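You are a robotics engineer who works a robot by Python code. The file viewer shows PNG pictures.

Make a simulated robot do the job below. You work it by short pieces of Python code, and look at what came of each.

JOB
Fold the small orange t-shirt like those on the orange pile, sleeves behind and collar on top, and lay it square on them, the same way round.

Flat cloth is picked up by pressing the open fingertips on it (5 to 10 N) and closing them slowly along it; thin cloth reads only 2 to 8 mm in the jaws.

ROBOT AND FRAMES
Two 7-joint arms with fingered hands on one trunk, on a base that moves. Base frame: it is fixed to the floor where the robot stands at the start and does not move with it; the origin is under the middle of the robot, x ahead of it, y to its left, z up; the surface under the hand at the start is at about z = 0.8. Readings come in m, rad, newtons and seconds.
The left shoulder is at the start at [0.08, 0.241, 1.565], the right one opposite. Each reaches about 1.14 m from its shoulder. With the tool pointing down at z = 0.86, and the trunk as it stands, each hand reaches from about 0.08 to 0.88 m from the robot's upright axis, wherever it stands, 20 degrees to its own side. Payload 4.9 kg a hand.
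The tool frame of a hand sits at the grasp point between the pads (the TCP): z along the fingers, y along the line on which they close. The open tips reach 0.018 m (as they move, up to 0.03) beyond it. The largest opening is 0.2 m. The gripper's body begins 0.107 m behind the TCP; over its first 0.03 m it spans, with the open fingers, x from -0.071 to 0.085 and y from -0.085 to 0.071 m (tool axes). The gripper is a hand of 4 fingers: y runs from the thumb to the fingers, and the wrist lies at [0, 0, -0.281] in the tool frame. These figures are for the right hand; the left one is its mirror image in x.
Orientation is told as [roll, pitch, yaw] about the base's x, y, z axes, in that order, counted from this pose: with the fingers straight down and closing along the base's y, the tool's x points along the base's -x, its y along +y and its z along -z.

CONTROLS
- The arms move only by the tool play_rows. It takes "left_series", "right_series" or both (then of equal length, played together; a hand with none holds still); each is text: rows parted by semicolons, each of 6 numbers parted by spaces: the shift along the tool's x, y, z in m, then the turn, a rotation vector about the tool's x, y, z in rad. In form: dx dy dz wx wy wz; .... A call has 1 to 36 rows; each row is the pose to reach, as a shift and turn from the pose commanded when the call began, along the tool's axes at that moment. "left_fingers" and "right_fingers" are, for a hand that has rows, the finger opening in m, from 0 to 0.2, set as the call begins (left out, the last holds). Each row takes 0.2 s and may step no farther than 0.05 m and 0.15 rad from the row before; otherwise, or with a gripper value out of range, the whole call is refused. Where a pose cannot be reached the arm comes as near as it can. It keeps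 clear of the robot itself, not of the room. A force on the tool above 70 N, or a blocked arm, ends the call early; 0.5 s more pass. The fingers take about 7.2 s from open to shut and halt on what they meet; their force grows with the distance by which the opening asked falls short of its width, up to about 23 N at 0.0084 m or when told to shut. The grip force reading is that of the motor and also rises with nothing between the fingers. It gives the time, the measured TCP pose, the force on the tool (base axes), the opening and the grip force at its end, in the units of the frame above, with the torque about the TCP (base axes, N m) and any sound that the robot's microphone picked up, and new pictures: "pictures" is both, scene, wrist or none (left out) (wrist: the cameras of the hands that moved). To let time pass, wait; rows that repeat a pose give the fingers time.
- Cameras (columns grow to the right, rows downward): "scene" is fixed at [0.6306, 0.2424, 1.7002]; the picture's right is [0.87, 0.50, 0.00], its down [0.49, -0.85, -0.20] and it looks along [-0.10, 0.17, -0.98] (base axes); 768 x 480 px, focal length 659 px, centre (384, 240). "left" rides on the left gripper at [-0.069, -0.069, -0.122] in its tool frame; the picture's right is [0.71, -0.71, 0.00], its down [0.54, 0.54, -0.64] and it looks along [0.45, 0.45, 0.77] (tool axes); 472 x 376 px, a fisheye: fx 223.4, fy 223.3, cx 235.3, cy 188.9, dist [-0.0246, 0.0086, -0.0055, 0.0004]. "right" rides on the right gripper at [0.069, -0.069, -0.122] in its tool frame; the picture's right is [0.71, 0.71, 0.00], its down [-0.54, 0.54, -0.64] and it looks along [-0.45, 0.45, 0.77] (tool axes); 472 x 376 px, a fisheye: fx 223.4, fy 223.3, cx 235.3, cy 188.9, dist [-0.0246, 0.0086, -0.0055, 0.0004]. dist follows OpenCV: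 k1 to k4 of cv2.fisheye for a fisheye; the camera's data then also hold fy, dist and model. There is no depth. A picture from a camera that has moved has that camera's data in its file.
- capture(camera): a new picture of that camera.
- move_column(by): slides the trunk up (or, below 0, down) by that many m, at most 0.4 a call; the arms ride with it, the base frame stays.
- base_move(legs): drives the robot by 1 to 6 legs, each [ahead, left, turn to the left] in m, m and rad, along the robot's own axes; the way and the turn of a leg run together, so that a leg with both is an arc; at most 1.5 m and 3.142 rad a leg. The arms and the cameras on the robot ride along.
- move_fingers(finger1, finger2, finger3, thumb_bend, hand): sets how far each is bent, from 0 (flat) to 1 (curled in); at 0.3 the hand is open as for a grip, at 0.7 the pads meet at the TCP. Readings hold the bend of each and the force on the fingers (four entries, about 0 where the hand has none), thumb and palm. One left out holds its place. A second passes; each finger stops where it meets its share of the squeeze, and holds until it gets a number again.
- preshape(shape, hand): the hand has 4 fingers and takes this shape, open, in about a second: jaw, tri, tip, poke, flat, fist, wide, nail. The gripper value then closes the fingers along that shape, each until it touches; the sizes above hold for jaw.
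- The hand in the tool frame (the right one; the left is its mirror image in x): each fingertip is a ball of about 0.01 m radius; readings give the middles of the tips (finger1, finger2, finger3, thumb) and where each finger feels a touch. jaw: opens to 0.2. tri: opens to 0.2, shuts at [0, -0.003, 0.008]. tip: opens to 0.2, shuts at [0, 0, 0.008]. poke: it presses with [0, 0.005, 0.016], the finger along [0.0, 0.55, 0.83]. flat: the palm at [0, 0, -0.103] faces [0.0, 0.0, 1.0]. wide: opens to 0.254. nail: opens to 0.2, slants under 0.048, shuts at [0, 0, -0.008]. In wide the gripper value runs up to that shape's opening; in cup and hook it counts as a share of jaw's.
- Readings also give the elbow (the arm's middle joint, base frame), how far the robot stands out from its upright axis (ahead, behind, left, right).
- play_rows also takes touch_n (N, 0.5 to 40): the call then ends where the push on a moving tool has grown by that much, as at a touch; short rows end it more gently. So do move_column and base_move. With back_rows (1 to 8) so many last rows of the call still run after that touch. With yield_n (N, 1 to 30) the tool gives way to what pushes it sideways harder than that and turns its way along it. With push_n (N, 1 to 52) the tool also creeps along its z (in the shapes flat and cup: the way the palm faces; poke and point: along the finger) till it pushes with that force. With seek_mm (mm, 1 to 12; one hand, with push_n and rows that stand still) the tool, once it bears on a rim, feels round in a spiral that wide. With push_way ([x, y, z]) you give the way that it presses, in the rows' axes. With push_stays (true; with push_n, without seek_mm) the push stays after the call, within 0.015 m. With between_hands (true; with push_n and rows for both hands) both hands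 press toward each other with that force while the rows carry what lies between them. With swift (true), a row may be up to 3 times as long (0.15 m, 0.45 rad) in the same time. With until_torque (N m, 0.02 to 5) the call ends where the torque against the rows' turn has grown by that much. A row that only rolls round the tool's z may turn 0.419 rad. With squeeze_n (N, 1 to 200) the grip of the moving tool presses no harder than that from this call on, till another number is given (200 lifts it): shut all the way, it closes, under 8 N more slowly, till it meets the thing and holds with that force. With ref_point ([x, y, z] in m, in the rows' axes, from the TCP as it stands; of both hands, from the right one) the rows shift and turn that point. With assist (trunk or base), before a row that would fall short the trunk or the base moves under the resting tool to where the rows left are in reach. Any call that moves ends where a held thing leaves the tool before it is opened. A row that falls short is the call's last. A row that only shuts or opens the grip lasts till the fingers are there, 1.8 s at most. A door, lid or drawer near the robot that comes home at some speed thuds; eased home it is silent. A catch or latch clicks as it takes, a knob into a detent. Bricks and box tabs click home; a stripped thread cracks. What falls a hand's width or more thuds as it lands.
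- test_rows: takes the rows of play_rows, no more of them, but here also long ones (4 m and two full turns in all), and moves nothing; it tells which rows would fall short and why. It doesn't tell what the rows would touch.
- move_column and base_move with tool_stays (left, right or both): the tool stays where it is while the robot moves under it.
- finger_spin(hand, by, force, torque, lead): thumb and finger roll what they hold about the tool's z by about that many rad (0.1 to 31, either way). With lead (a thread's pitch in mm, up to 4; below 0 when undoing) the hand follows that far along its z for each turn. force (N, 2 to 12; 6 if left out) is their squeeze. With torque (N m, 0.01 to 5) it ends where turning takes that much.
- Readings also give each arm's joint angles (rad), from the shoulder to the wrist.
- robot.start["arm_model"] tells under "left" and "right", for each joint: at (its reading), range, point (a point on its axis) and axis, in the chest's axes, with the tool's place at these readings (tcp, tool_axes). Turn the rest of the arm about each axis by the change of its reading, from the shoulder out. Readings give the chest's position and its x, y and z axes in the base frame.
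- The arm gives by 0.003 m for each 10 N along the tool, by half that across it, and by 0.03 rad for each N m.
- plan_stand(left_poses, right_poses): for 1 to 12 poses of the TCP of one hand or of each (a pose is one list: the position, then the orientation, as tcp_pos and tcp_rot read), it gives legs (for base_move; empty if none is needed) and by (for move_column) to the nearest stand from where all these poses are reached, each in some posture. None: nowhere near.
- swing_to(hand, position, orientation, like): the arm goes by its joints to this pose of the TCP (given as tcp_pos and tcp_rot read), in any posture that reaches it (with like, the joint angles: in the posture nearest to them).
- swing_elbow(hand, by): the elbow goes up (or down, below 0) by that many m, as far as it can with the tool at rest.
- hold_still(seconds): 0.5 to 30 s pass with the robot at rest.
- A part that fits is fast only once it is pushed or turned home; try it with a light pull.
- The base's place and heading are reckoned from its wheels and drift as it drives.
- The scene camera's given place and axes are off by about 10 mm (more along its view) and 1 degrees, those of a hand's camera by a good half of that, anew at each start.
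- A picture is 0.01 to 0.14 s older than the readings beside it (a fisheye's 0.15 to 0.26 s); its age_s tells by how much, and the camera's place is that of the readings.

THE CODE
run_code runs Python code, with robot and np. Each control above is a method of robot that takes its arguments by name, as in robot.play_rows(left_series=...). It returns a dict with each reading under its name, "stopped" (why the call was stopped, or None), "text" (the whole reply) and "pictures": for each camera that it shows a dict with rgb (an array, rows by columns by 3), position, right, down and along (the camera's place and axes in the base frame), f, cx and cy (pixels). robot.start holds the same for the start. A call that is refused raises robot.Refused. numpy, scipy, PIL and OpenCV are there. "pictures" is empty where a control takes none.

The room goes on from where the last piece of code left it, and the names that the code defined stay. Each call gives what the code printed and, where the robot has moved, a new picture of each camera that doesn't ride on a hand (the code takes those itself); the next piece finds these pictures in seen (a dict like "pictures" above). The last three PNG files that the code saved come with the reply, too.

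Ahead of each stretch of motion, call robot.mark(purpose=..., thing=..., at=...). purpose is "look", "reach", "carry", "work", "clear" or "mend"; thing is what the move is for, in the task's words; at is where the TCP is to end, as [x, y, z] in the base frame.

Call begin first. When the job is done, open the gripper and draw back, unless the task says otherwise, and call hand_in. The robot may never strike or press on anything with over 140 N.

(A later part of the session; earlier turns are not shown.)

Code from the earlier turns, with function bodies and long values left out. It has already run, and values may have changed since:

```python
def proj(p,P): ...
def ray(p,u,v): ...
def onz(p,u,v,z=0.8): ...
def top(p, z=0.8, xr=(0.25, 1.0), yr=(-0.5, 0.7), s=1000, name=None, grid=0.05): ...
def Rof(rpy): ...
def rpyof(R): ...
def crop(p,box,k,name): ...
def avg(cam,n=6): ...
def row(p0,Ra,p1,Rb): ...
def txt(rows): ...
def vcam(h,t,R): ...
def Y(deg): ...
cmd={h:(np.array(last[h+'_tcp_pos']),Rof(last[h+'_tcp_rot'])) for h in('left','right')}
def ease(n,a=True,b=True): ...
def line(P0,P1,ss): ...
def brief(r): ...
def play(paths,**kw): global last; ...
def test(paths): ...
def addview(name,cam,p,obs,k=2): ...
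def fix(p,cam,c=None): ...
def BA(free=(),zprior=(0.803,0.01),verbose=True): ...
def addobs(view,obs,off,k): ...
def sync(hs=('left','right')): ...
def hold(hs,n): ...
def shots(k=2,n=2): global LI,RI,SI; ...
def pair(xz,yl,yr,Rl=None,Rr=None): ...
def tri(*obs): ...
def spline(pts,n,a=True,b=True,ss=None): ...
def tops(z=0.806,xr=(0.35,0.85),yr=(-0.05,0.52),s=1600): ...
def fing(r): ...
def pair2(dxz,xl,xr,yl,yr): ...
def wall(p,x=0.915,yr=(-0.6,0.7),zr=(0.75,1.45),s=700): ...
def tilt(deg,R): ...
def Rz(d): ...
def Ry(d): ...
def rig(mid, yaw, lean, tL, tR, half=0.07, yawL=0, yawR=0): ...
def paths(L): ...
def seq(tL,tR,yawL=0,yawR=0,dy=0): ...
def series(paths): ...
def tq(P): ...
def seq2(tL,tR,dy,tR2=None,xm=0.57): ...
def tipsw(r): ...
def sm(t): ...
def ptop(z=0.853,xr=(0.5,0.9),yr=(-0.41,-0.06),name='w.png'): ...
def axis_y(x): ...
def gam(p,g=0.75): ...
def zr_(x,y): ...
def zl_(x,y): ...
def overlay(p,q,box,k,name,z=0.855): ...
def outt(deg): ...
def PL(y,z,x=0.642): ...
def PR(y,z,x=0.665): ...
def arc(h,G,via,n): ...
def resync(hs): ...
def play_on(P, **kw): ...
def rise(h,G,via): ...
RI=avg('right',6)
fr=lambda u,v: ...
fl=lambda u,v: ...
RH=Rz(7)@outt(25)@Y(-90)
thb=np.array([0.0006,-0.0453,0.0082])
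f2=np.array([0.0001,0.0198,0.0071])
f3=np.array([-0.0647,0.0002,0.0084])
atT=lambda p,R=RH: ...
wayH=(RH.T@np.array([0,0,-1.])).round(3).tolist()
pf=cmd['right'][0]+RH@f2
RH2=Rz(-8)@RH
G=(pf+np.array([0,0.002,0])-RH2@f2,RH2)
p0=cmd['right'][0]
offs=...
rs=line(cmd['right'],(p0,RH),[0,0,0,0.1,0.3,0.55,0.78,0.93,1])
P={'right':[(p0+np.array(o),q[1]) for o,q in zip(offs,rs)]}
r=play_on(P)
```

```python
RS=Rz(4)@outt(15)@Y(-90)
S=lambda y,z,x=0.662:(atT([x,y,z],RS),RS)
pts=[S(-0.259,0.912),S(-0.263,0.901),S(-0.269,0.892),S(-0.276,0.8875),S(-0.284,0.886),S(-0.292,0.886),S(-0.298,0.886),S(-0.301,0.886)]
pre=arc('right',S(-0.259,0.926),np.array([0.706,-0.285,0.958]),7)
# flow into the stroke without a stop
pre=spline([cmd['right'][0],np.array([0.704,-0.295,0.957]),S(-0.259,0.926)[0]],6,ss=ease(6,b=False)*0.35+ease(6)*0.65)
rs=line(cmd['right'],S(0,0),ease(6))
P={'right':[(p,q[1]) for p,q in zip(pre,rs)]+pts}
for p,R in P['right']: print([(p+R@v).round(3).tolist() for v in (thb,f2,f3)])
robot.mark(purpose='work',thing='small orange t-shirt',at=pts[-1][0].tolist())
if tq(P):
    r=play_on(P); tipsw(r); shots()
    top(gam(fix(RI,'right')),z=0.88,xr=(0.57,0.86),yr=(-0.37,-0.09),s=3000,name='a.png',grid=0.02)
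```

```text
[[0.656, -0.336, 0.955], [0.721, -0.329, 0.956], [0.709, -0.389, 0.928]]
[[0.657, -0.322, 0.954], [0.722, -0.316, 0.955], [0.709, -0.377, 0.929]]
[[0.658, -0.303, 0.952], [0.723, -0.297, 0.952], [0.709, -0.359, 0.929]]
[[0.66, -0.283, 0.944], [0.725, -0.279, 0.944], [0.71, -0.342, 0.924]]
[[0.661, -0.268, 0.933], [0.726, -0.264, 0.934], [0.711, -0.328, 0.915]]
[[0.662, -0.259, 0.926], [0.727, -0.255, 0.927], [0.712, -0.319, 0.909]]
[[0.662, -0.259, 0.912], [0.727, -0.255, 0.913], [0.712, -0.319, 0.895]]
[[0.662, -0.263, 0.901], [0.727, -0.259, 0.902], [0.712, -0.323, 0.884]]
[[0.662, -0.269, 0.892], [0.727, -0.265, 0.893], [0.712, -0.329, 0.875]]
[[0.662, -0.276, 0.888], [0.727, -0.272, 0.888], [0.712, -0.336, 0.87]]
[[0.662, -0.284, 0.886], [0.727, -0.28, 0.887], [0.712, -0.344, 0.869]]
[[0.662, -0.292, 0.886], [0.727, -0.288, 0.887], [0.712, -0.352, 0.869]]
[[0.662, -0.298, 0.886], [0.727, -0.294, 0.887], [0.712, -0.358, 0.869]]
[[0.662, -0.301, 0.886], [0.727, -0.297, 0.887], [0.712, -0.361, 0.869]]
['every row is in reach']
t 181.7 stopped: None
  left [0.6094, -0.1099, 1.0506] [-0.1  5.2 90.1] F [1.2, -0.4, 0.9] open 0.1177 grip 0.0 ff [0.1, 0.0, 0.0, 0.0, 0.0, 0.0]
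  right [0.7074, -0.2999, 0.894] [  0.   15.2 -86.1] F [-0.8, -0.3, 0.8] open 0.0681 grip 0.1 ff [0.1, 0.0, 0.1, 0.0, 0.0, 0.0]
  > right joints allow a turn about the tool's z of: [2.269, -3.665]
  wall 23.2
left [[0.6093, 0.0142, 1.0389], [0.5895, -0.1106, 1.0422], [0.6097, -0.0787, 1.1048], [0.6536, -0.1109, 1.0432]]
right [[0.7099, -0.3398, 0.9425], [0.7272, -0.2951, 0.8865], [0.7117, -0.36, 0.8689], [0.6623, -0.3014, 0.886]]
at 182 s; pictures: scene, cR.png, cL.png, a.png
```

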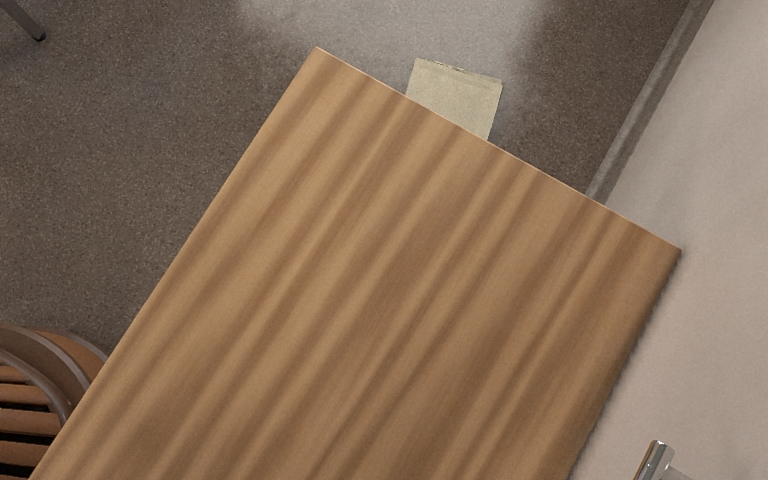

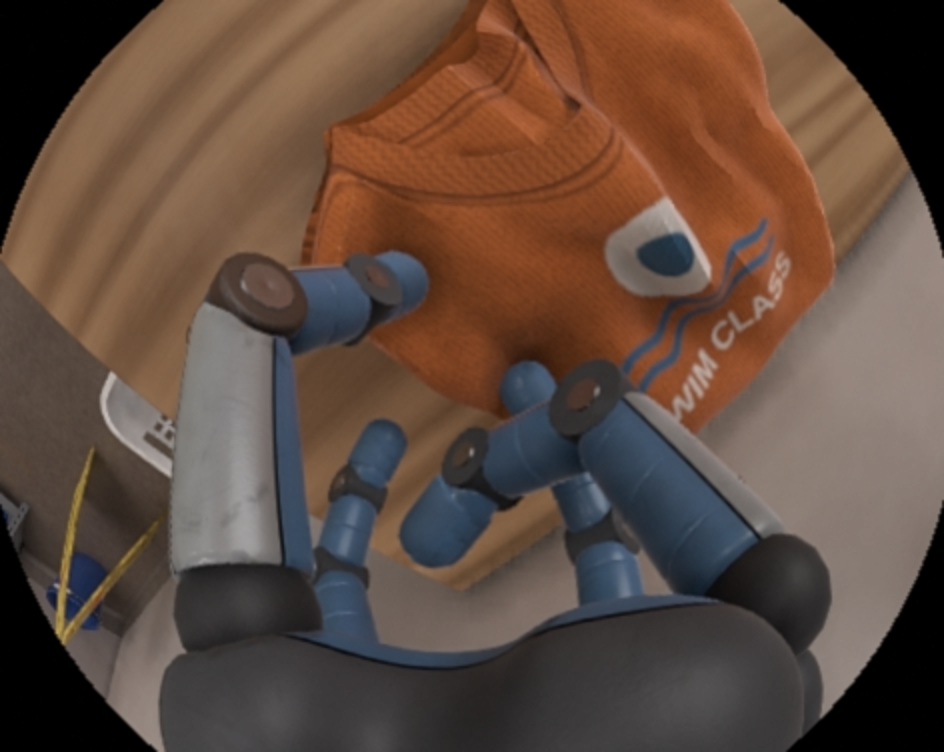

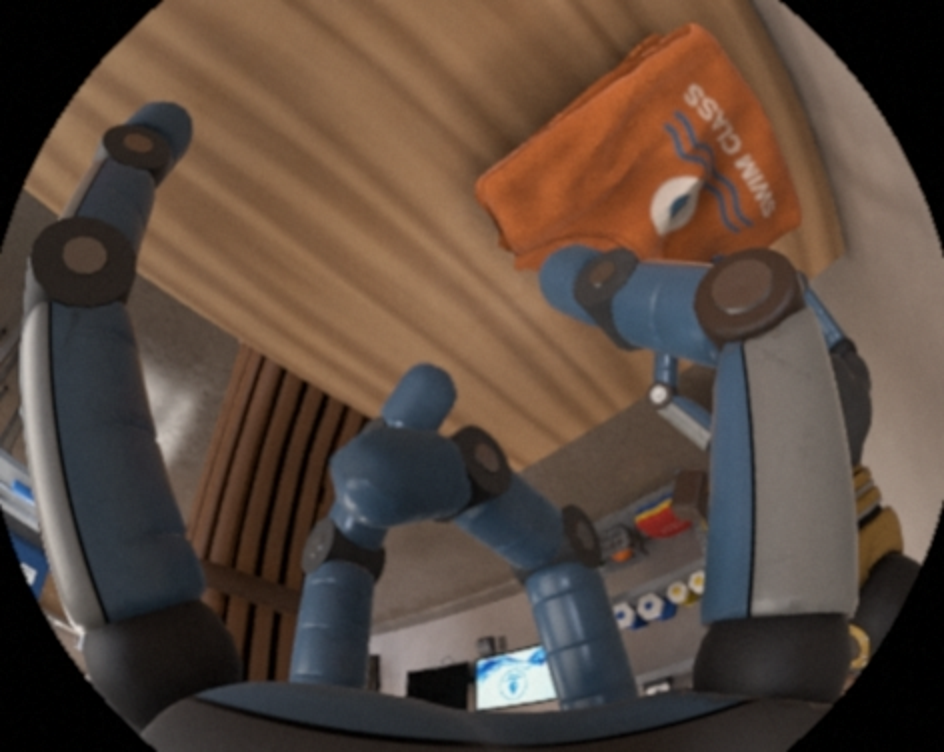

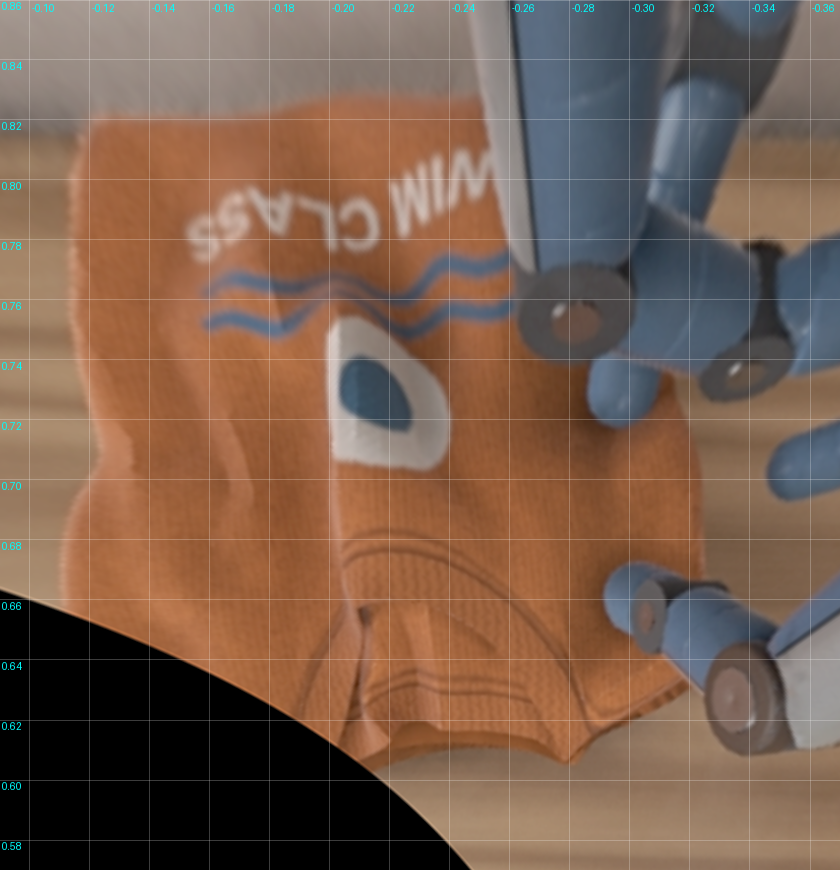

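```python
RI=avg('right',5); LI=avg('left',5)
crop(gam(RI),(230,0,430,200),5,'a.png'); crop(gam(LI),(225,0,415,150),6,'b.png')
```

```text
at 182 s; pictures: a.png, b.png
```

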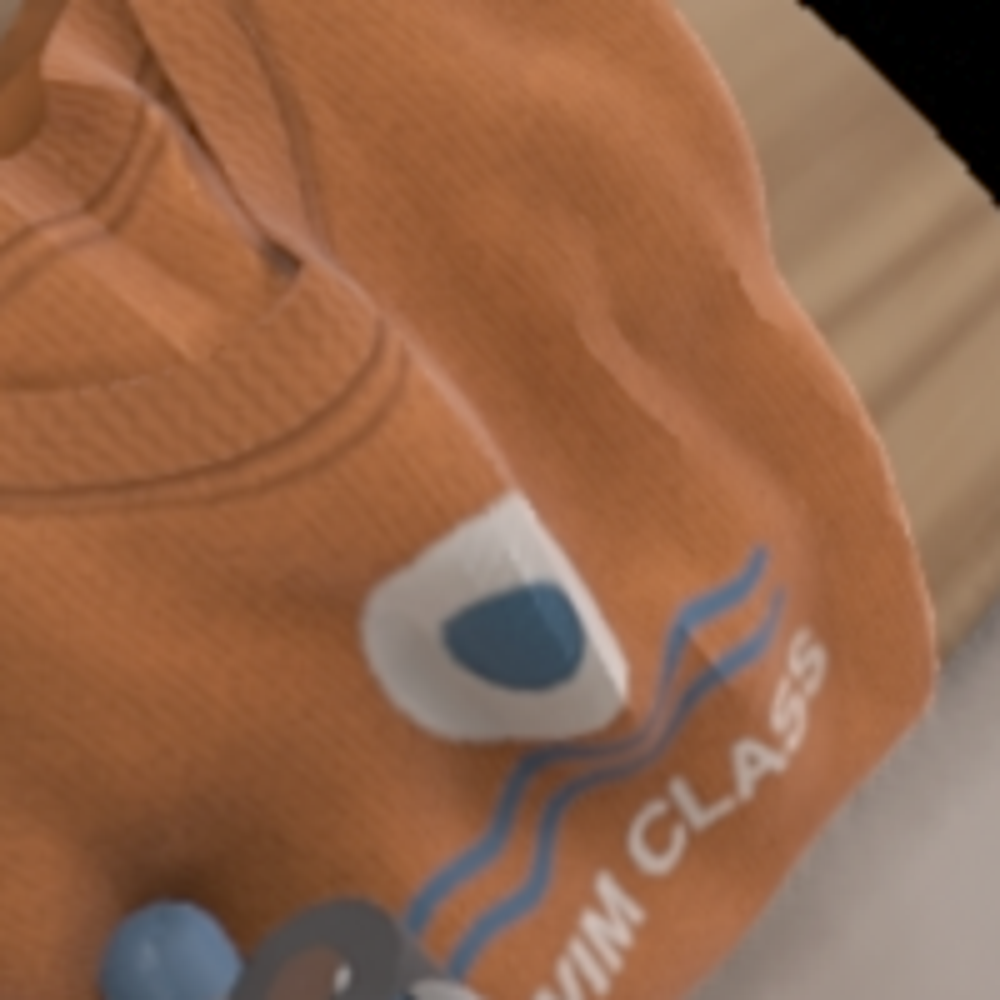

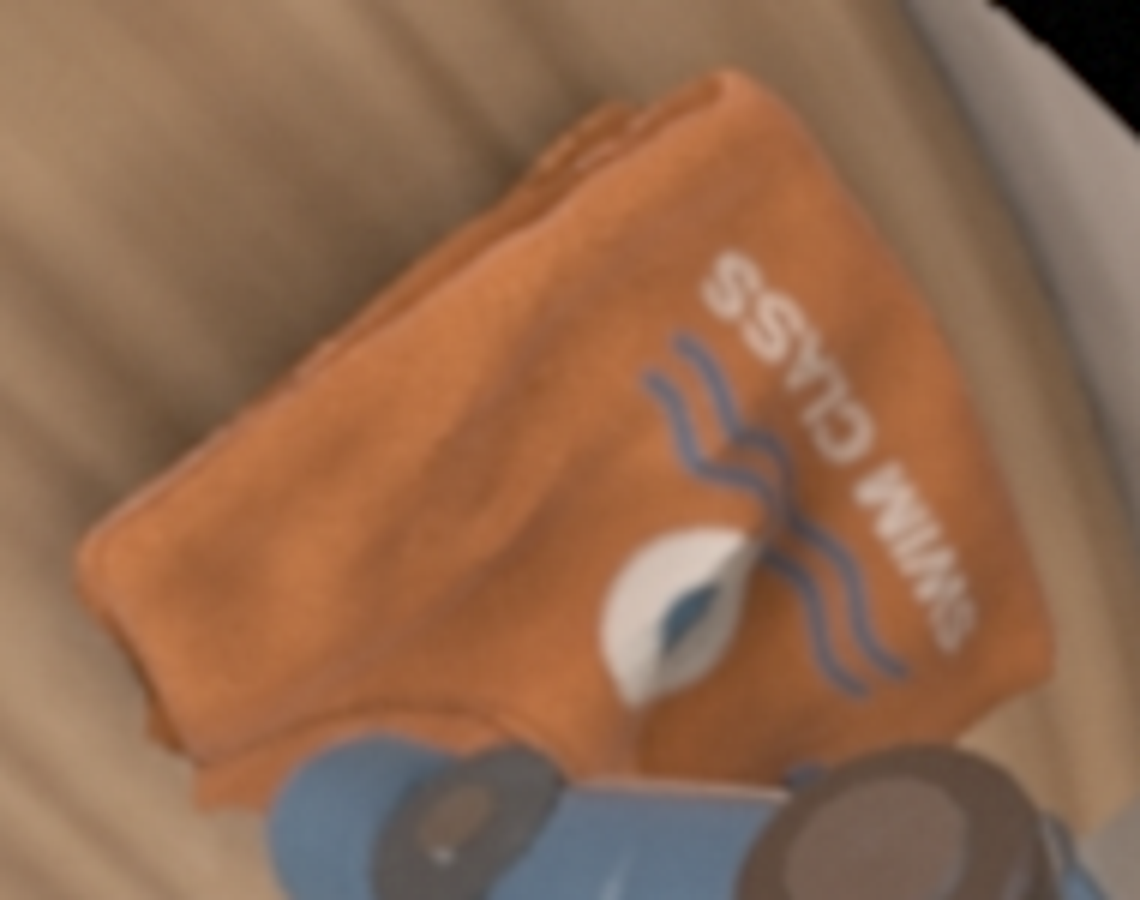

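```python
qR=fix(RI,'right'); qL=fix(LI,'left')
fr=lambda u,v:(qR,230+u/5-0.5,v/5-0.5); fl=lambda u,v:(qL,225+u/6-0.5,v/6-0.5)
for nm,a,b in [('logo near crest',(515,492),(635,705)),('logo far crest',(628,700),(752,538)),('dot crest',(525,588),(665,635)),('wave L',(765,550),(650,375)),('C',(665,830),(845,435)),('wave knee',(690,625),(695,465))]:
    print(nm,tri(fr(*a),fl(*b)))
```

```text
logo near crest (array([ 0.6947, -0.2149,  0.9073]), [0.0019, 0.0019])
logo far crest (array([ 0.7443, -0.2083,  0.8928]), [0.001, 0.001])
dot crest (array([ 0.7133, -0.2151,  0.8935]), [0.0002, 0.0002])
wave L (array([ 0.7463, -0.1635,  0.8872]), [0.0006, 0.0006])
C (array([ 0.7836, -0.2083,  0.8819]), [0.0007, 0.0007])
wave knee (array([ 0.7439, -0.1876,  0.8886]), [0.0004, 0.0004])
at 182 s; pictures: none, as the robot has not moved
```

```python
p0=cmd['right'][0]
GR=(np.array([0.68,-0.375,1.0]),Rz(12)@outt(28)@Y(-90))
n=9
pts=spline([p0,p0+[0,-0.008,0.025],GR[0]],n,ss=ease(n)); rs=line(cmd['right'],GR,np.clip((ease(n)-0.1)/0.9,0,1))
P={'right':[(p,q[1]) for p,q in zip(pts,rs)]}
print(np.array(pts).round(3).tolist())
robot.mark(purpose='clear',thing='small orange t-shirt',at=GR[0].tolist())
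r=play_on(P); RI=avg('right',6); LI=avg('left',6)
overlay(RI,fix(RI,'right'),(195,15,385,200),6,'a.png'); ptop(z=0.878)
```

```text
[[0.707, -0.302, 0.898], [0.708, -0.305, 0.909], [0.707, -0.312, 0.926], [0.703, -0.323, 0.945], [0.698, -0.337, 0.963], [0.691, -0.351, 0.978], [0.685, -0.364, 0.99], [0.681, -0.372, 0.997], [0.68, -0.375, 1.0]]
t 182.9 stopped: stopped in row 4 (right hand): the held thing left the tool; the commanded pose is now the measured one
  left [0.6093, -0.1105, 1.0509] [-0.1  5.1 90.1] F [2.2, -0.9, 0.6] open 0.1177 grip 0.0 ff [0.1, 0.0, 0.0, 0.1, 0.1, 0.1]
  right [0.704, -0.32, 0.9411] [  0.   19.2 -83.5] F [-0.9, -1.6, -1.0] open 0.0681 grip 0.0 ff [0.1, 0.0, 0.0, 0.1, 0.0, 0.1]
  > right joints allow a turn about the tool's z of: [2.269, -3.665]
  > stopped in row 4 (right hand): the held thing left the tool; the commanded pose is now the measured one
  wall 10.0
t 184.2 stopped: None
  left [0.6095, -0.1104, 1.0508] [-0.1  5.1 90.1] F [0.7, -0.1, 0.9] open 0.1177 grip 0.1 ff [0.1, 0.0, 0.0, 0.0, 0.0, 0.1]
  right [0.6802, -0.375, 1.0001] [  0.   27.8 -78. ] F [0.2, -1.4, -0.9] open 0.0681 grip 0.0 ff [0.0, 0.1, 0.0, 0.0, 0.0, 0.0]
  > right joints allow a turn about the tool's z of: [2.443, -3.491]
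  wall 1.3
at 184 s; pictures: scene, a.png, w.png
```

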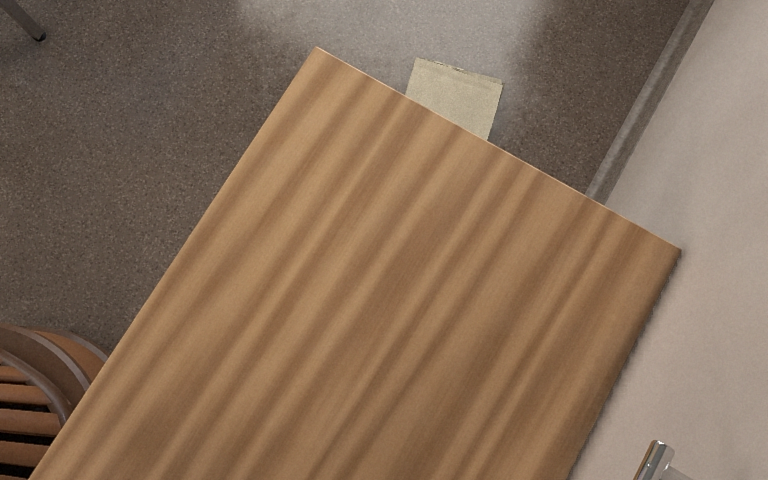

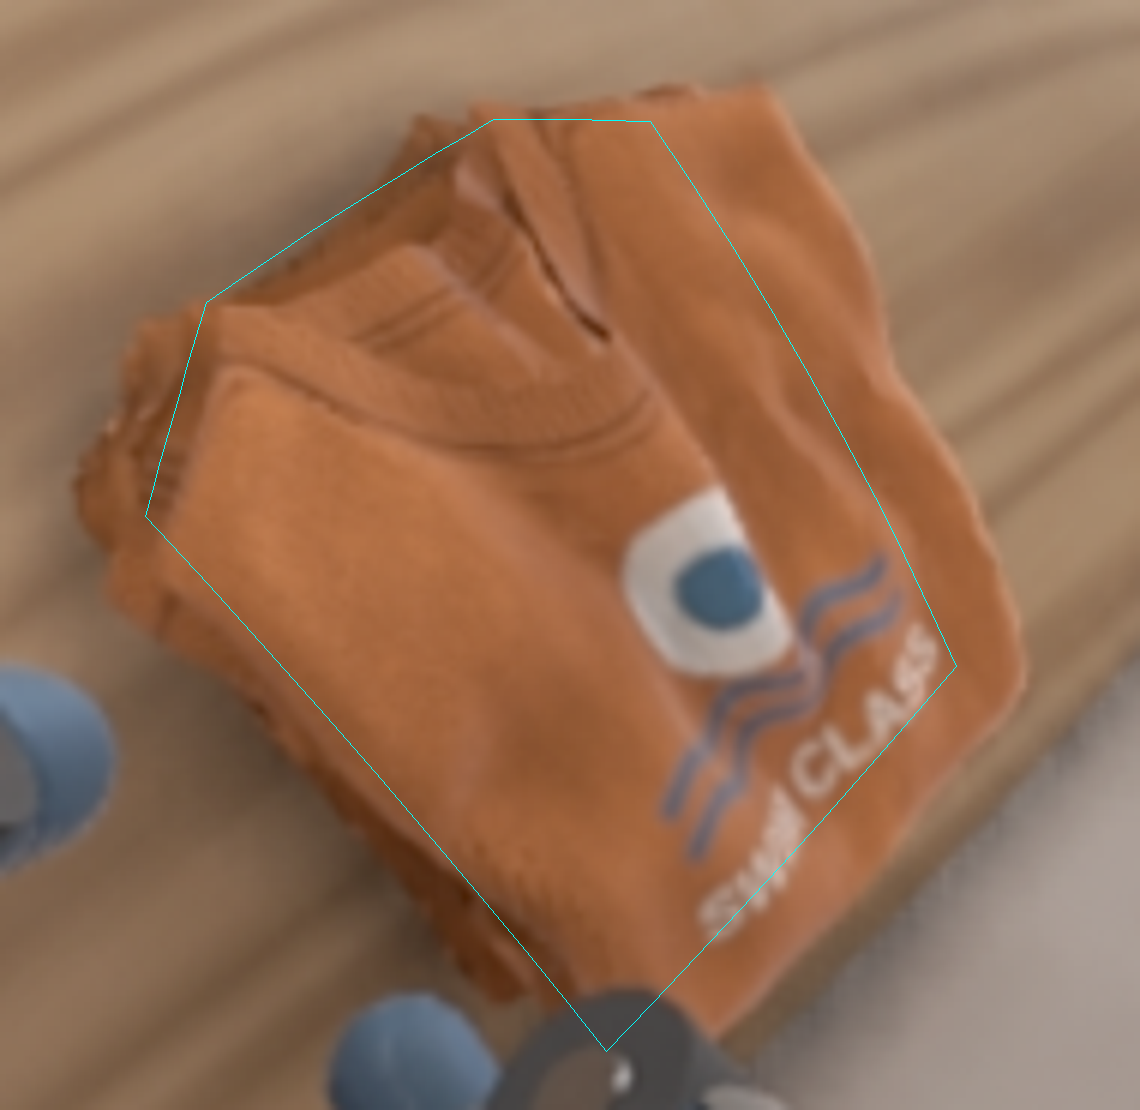

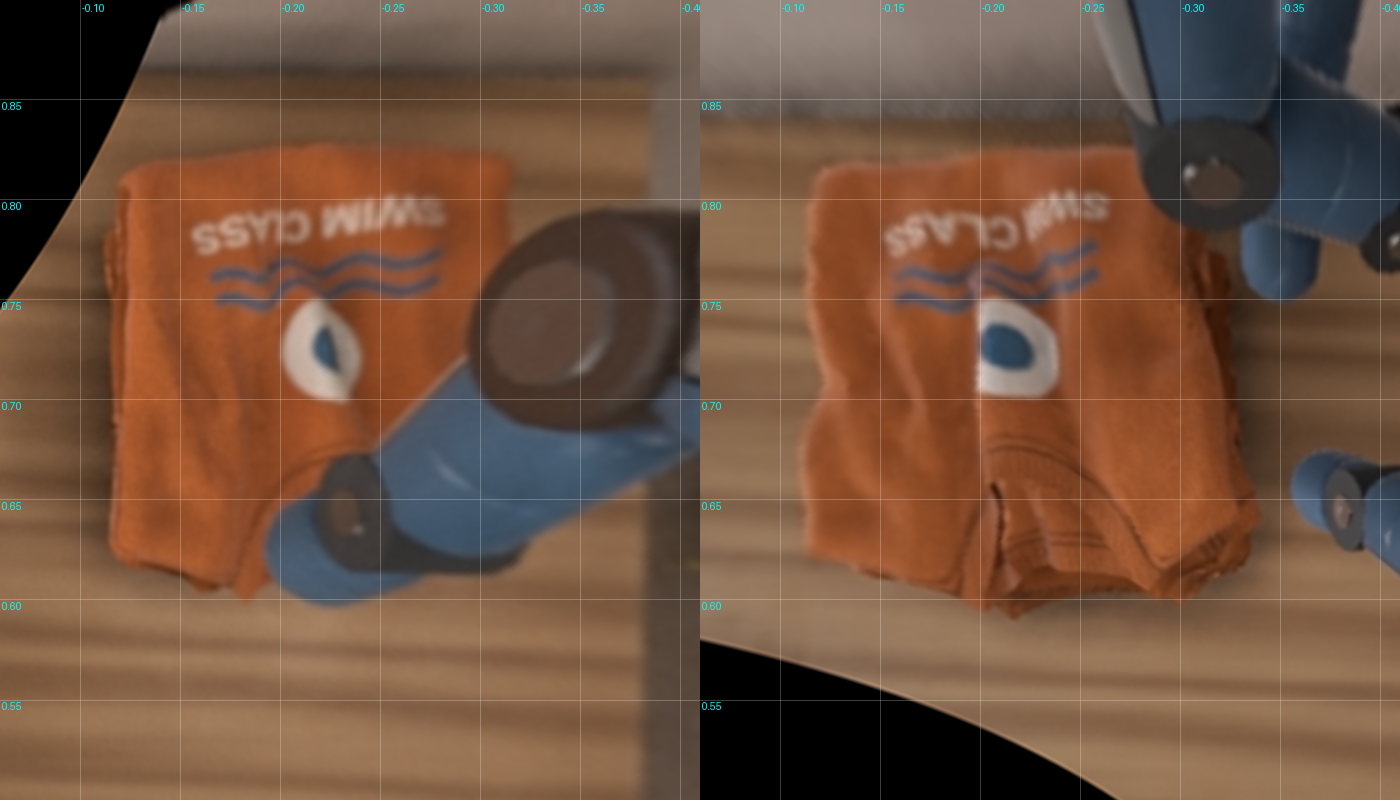

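```python
RLn=Rz(8)@outt(-1)@Y(90); RRn=Rz(3)@outt(1)@Y(-90)
f2L=np.array([-0.0001,0.0199,0.0084]); thL=np.array([0.0004,-0.0442,0.0076])
LN=lambda y,z=0.870,x=0.645:(np.array([x,y,z])-RLn@f2L,RLn)
RN=lambda y,z=0.870,x=0.652:(np.array([x,y,z])-RRn@thb,RRn)
print((LN(-0.126)[0]+RLn@thL).round(3),(RN(-0.328)[0]+RRn@f2).round(3))
A={'left':LN(-0.099),'right':RN(-0.354)}
n=11
P={'left':arc('left',A['left'],A['left'][0]+[-0.008,0.008,0.06],n),'right':arc('right',A['right'],A['right'][0]+[-0.002,-0.010,0.05],n)}
Pall={'left':P['left']+line(A['left'],LN(-0.126),ease(6)),'right':P['right']+line(A['right'],RN(-0.328),ease(6))}
for h,v in (('left',f2L),('right',thb)): print(np.array([p+R@v for p,R in P[h]]).round(3).tolist())
ok=tq(Pall)
```

```text
[ 0.709 -0.118  0.871] [ 0.717 -0.325  0.871]
[[0.592, -0.11, 1.038], [0.597, -0.107, 1.029], [0.604, -0.103, 1.014], [0.614, -0.098, 0.995], [0.624, -0.093, 0.972], [0.632, -0.091, 0.948], [0.638, -0.091, 0.923], [0.642, -0.094, 0.901], [0.644, -0.096, 0.884], [0.645, -0.098, 0.874], [0.645, -0.099, 0.87]]
[[0.635, -0.38, 0.991], [0.637, -0.378, 0.983], [0.64, -0.376, 0.972], [0.644, -0.373, 0.958], [0.647, -0.369, 0.941], [0.65, -0.366, 0.923], [0.651, -0.362, 0.906], [0.652, -0.358, 0.891], [0.652, -0.356, 0.88], [0.652, -0.355, 0.872], [0.652, -0.354, 0.87]]
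['every row is in reach']
at 184 s; pictures: scene
```

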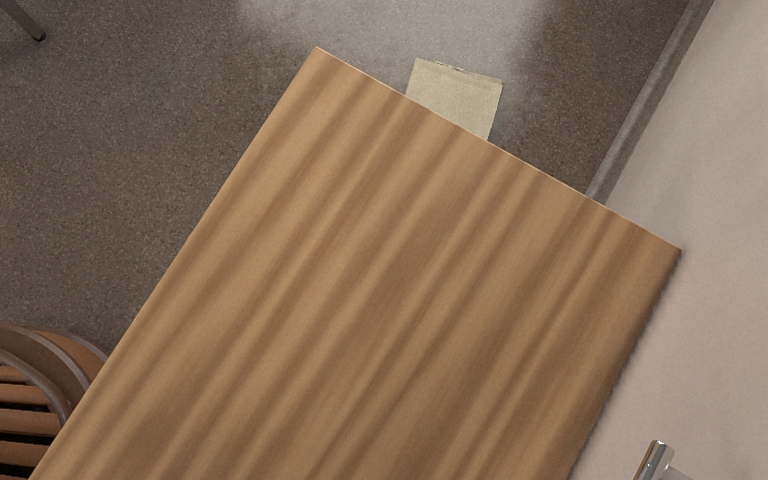

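```python
robot.mark(purpose='reach',thing='small orange t-shirt',at=A['left'][0].tolist())
r=play(P)
robot.mark(purpose='work',thing='small orange t-shirt',at=LN(-0.126)[0].tolist())
r=play({'left':line(A['left'],LN(-0.126),ease(7)),'right':line(A['right'],RN(-0.328),ease(7))})
tipsw(r); shots()
```

```text
t 186.9 stopped: None
  left [0.6648, -0.0963, 0.8793] [-0.1  1.3 98.2] F [1.0, -0.5, 2.1] open 0.1177 grip 0.1 ff [0.0, 0.0, 0.0, 0.1, 0.0, 0.0]
  right [0.6972, -0.3518, 0.8784] [ -0.1   1.  -86.7] F [0.2, -1.0, 1.9] open 0.0681 grip 0.1 ff [0.0, 0.0, 0.0, 0.0, 0.1, 0.0]
  > left joints allow a turn about the tool's z of: [6.109, -0.698]
  > right joints allow a turn about the tool's z of: [2.094, -3.84]
  wall 5.7
t 188.8 stopped: None
  left [0.6643, -0.1232, 0.8794] [-0.1  1.2 98.2] F [1.7, 0.4, 0.2] open 0.1177 grip 0.1 ff [0.1, 0.0, 0.0, 0.1, 0.0, 0.0]
  right [0.6977, -0.3258, 0.8779] [ -0.1   1.  -86.8] F [-1.5, -2.3, 1.6] open 0.0681 grip 0.1 ff [0.0, 0.0, 0.0, 0.0, 0.0, 0.0]
  > left joints allow a turn about the tool's z of: [6.109, -0.524]
  > right joints allow a turn about the tool's z of: [2.094, -4.014]
  wall 17.8
left [[0.6467, 0.0002, 0.8764], [0.6446, -0.1261, 0.871], [0.6608, -0.0961, 0.9356], [0.7081, -0.1174, 0.8719]]
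right [[0.6991, -0.3526, 0.9348], [0.7183, -0.3247, 0.8695], [0.7015, -0.3902, 0.8684], [0.6527, -0.3288, 0.8699]]
at 189 s; pictures: scene, cR.png, cL.png
```

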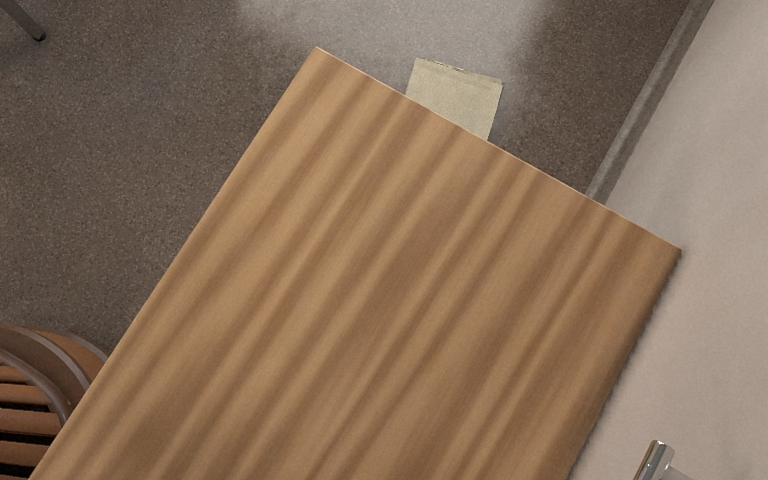

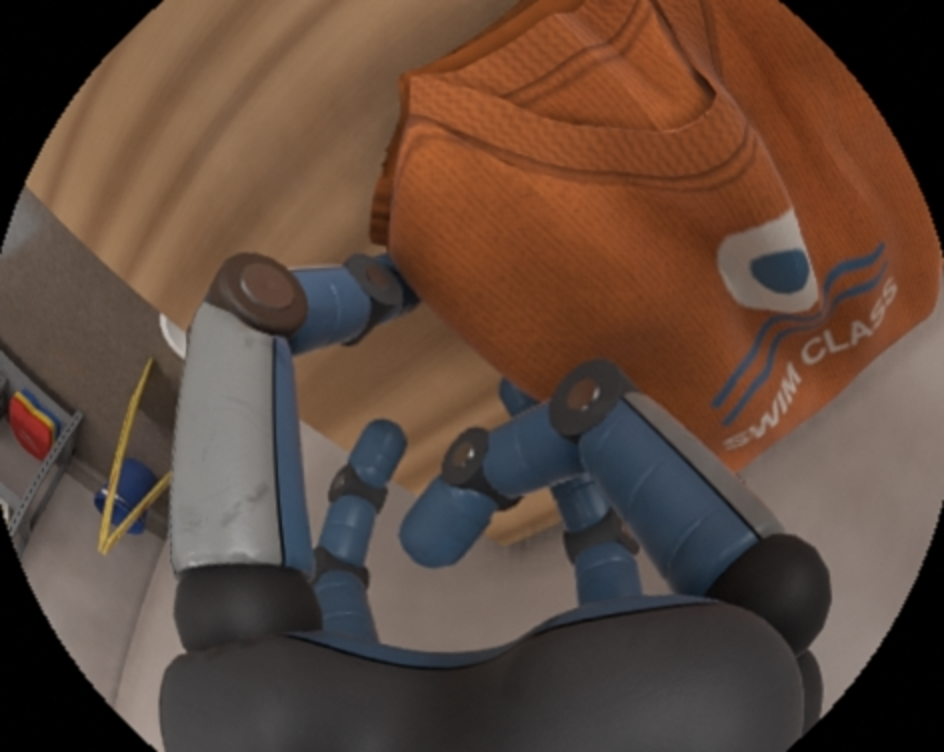

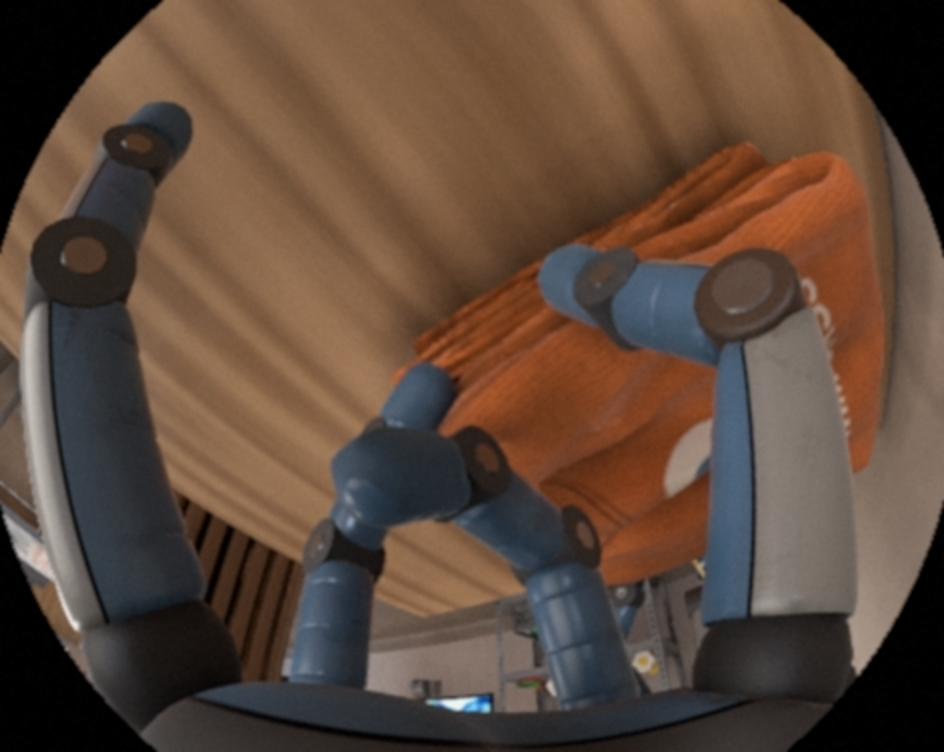

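```python
GL=(np.array([0.61,-0.10,1.05]),outt(-8)@Y(90)); GR=(np.array([0.68,-0.375,1.0]),Rz(12)@outt(28)@Y(-90))
def away(h,G,s):
    p0=cmd[h][0]; o=np.array([0,s,0.])
    first=[p0+o*0.004,p0+o*0.012+[0,0,0.0005],p0+o*0.022+[0,0,0.004],p0+o*0.031+[0,0,0.014]]
    ss=ease(8,a=False)
    rest=spline([first[-1],first[-1]*0.6+G[0]*0.4+o*0.008,G[0]],8,ss=ss*0.7+ease(8)*0.3)
    rs=line(cmd[h],G,np.r_[0,0,0,0.03,ease(8)*0.5+ss*0.5])
    return [(p,q[1]) for p,q in zip(first+list(rest),rs)]
P={'left':away('left',GL,1),'right':away('right',GR,-1)}
for h in P: print(np.array([p for p,_ in P[h]]).round(3).tolist())
robot.mark(purpose='clear',thing='small orange t-shirt',at=GR[0].tolist())
if tq(P):
    r=play_on(P); RI=avg('right',6); LI=avg('left',6)
    overlay(RI,fix(RI,'right'),(195,15,385,200),6,'a.png'); overlay(LI,fix(LI,'left'),(225,0,415,150),6,'b.png'); ptop(z=0.878)
```

```text
[[0.665, -0.119, 0.878], [0.665, -0.111, 0.879], [0.665, -0.101, 0.882], [0.665, -0.092, 0.892], [0.657, -0.09, 0.916], [0.648, -0.088, 0.942], [0.638, -0.088, 0.969], [0.629, -0.09, 0.994], [0.621, -0.094, 1.017], [0.615, -0.097, 1.035], [0.611, -0.099, 1.046], [0.61, -0.1, 1.05]]
[[0.697, -0.33, 0.878], [0.697, -0.338, 0.879], [0.697, -0.348, 0.882], [0.697, -0.357, 0.892], [0.695, -0.364, 0.907], [0.692, -0.37, 0.924], [0.689, -0.374, 0.943], [0.686, -0.376, 0.961], [0.684, -0.376, 0.977], [0.682, -0.375, 0.989], [0.68, -0.375, 0.997], [0.68, -0.375, 1.0]]
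['every row is in reach']
t 189.6 stopped: stopped in row 3 (right hand): the held thing left the tool; the commanded pose is now the measured one
  left [0.6644, -0.1063, 0.881] [-0.1  1.3 98.2] F [1.2, -0.3, 0.1] open 0.1177 grip 0.1 ff [0.0, 0.0, 0.1, 0.0, 0.0, 0.1]
  right [0.6976, -0.3435, 0.8807] [  0.    1.  -86.7] F [-0.8, -0.5, 0.2] open 0.0681 grip 0.1 ff [0.0, 0.0, 0.1, 0.0, 0.1, 0.1]
  > left joints allow a turn about the tool's z of: [6.109, -0.698]
  > right joints allow a turn about the tool's z of: [2.094, -3.84]
  > stopped in row 3 (right hand): the held thing left the tool; the commanded pose is now the measured one
  wall 7.1
t 192.0 stopped: None
  left [0.6097, -0.1006, 1.05] [ 0.   7.8 90.1] F [1.3, -1.2, 0.8] open 0.1177 grip 0.1 ff [0.1, 0.0, 0.1, 0.1, 0.0, 0.0]
  right [0.6796, -0.3759, 1.0003] [  0.2  28.1 -77.9] F [0.4, -0.3, -0.2] open 0.0681 grip 0.1 ff [0.1, 0.1, 0.0, 0.1, 0.0, 0.0]
  > left joints allow a turn about the tool's z of: [5.411, -1.047]
  > right joints allow a turn about the tool's z of: [2.443, -3.491]
  wall 6.6
at 192 s; pictures: scene, a.png, b.png, w.png
```

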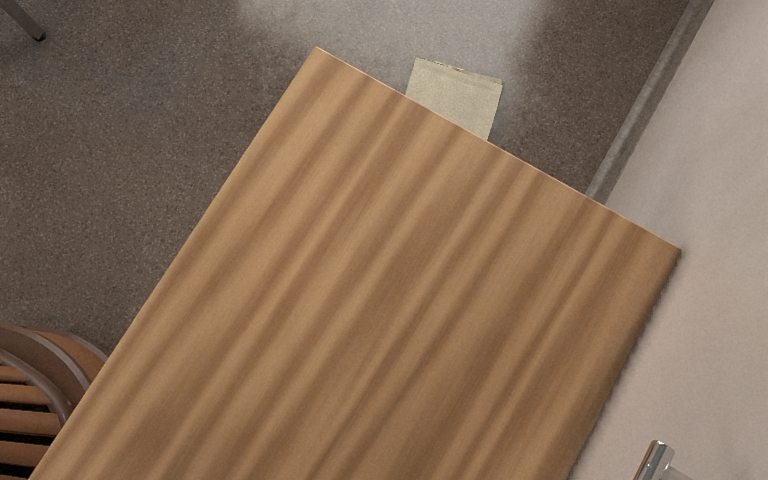

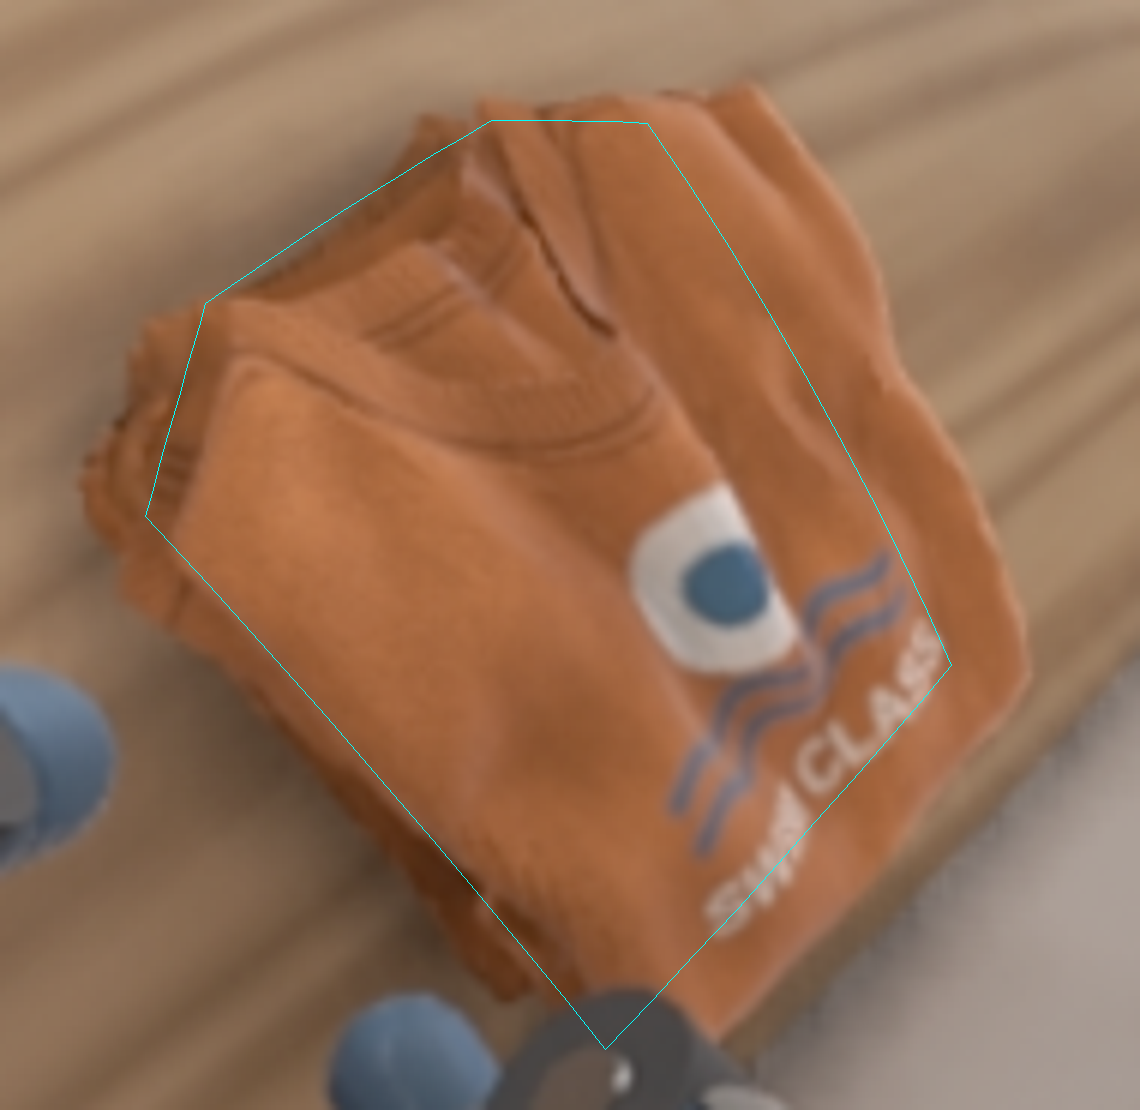

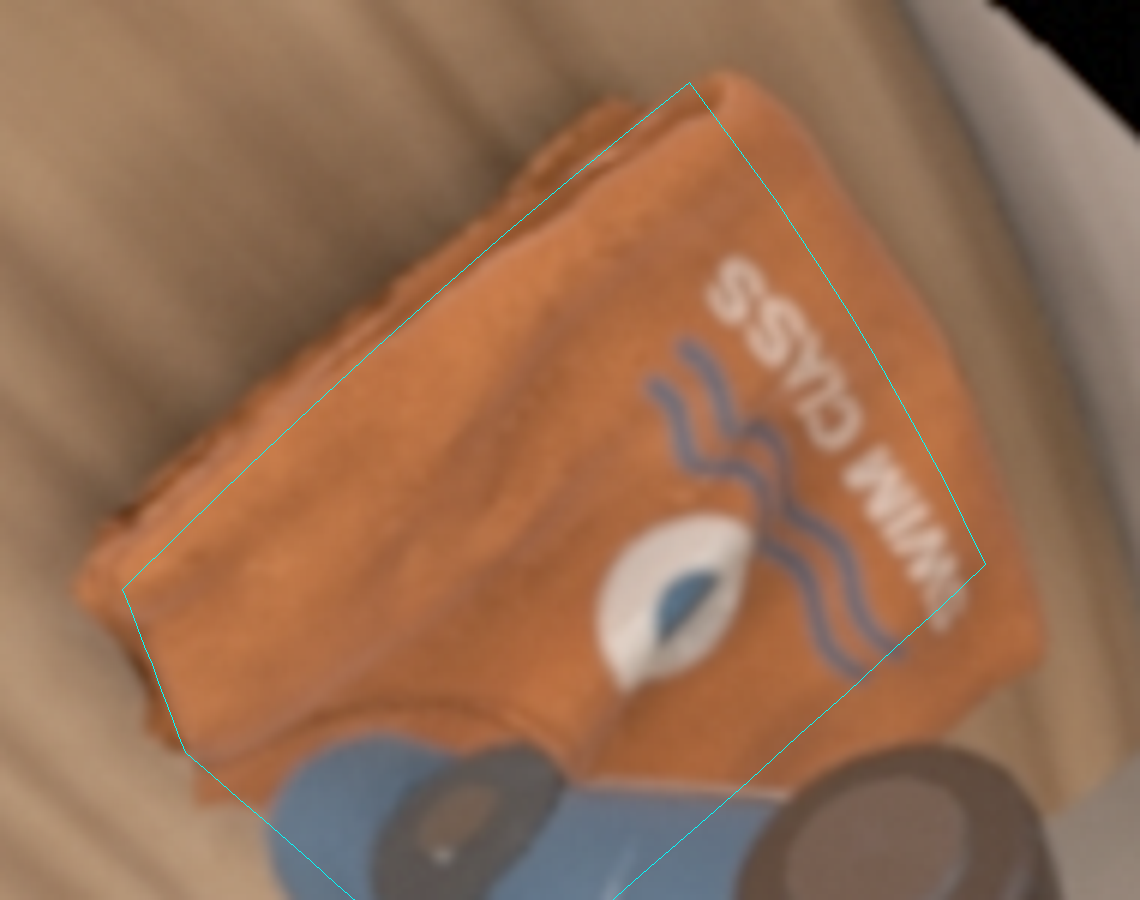

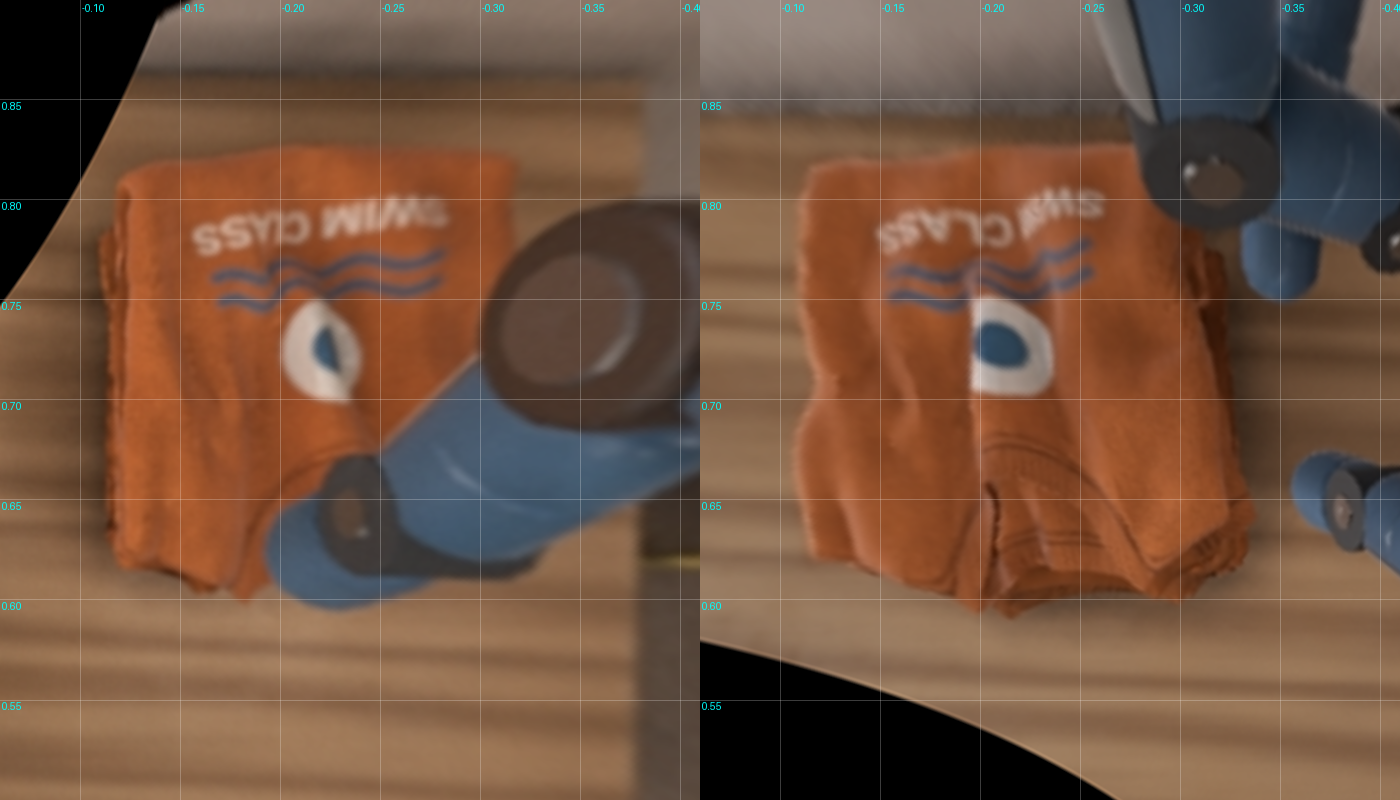

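```python
GL=(np.array([0.50,0.0,1.09]),outt(-8)@Y(80)); GR=(np.array([0.53,-0.46,1.08]),outt(12)@Y(-70))
n=14
ss=ease(n)*0.6+ease(n,a=False)*0.4
P={'left':line(cmd['left'],GL,ss),'right':line(cmd['right'],GR,ss)}
robot.mark(purpose='clear',thing='small orange t-shirt',at=GR[0].tolist())
if tq(P):
    r=play(P,left_fingers=0.2,right_fingers=0.2); fing(r); shots(n=4); ptop(z=0.878)
```

```text
['every row is in reach']
t 195.4 stopped: None
  left [0.4999, -0.0001, 1.0906] [-1.1  7.8 80.2] F [0.2, -1.6, 1.2] open 0.2002 grip 0.1 ff [0.0, 0.1, 0.0, 0.1, 0.1, 0.0]
  right [0.529, -0.4607, 1.0805] [  4.4  11.3 -69.8] F [1.4, 1.7, -0.9] open 0.1983 grip 0.0 ff [0.1, 0.1, 0.1, 0.1, 0.0, 0.0]
  > left joints allow a turn about the tool's z of: [4.712, -1.571]
  > right joints allow a turn about the tool's z of: [2.618, -4.014]
  wall 3.4
[0.0, 0.3, 0.0, 0.3] [[-0.146, -0.0002, -0.0128], [-0.0002, 0.1087, 0.0094], [0.1468, 0.0003, -0.0128], [-0.0005, -0.109, 0.0091]] 
 [0.0, 0.3, 0.0, 0.31] [[0.1461, -0.0004, -0.0132], [-0.0009, 0.1102, 0.0085], [-0.1459, 0.0004, -0.013], [0.0002, -0.1103, 0.0083]]
at 195 s; pictures: scene, cR.png, cL.png, w.png
```

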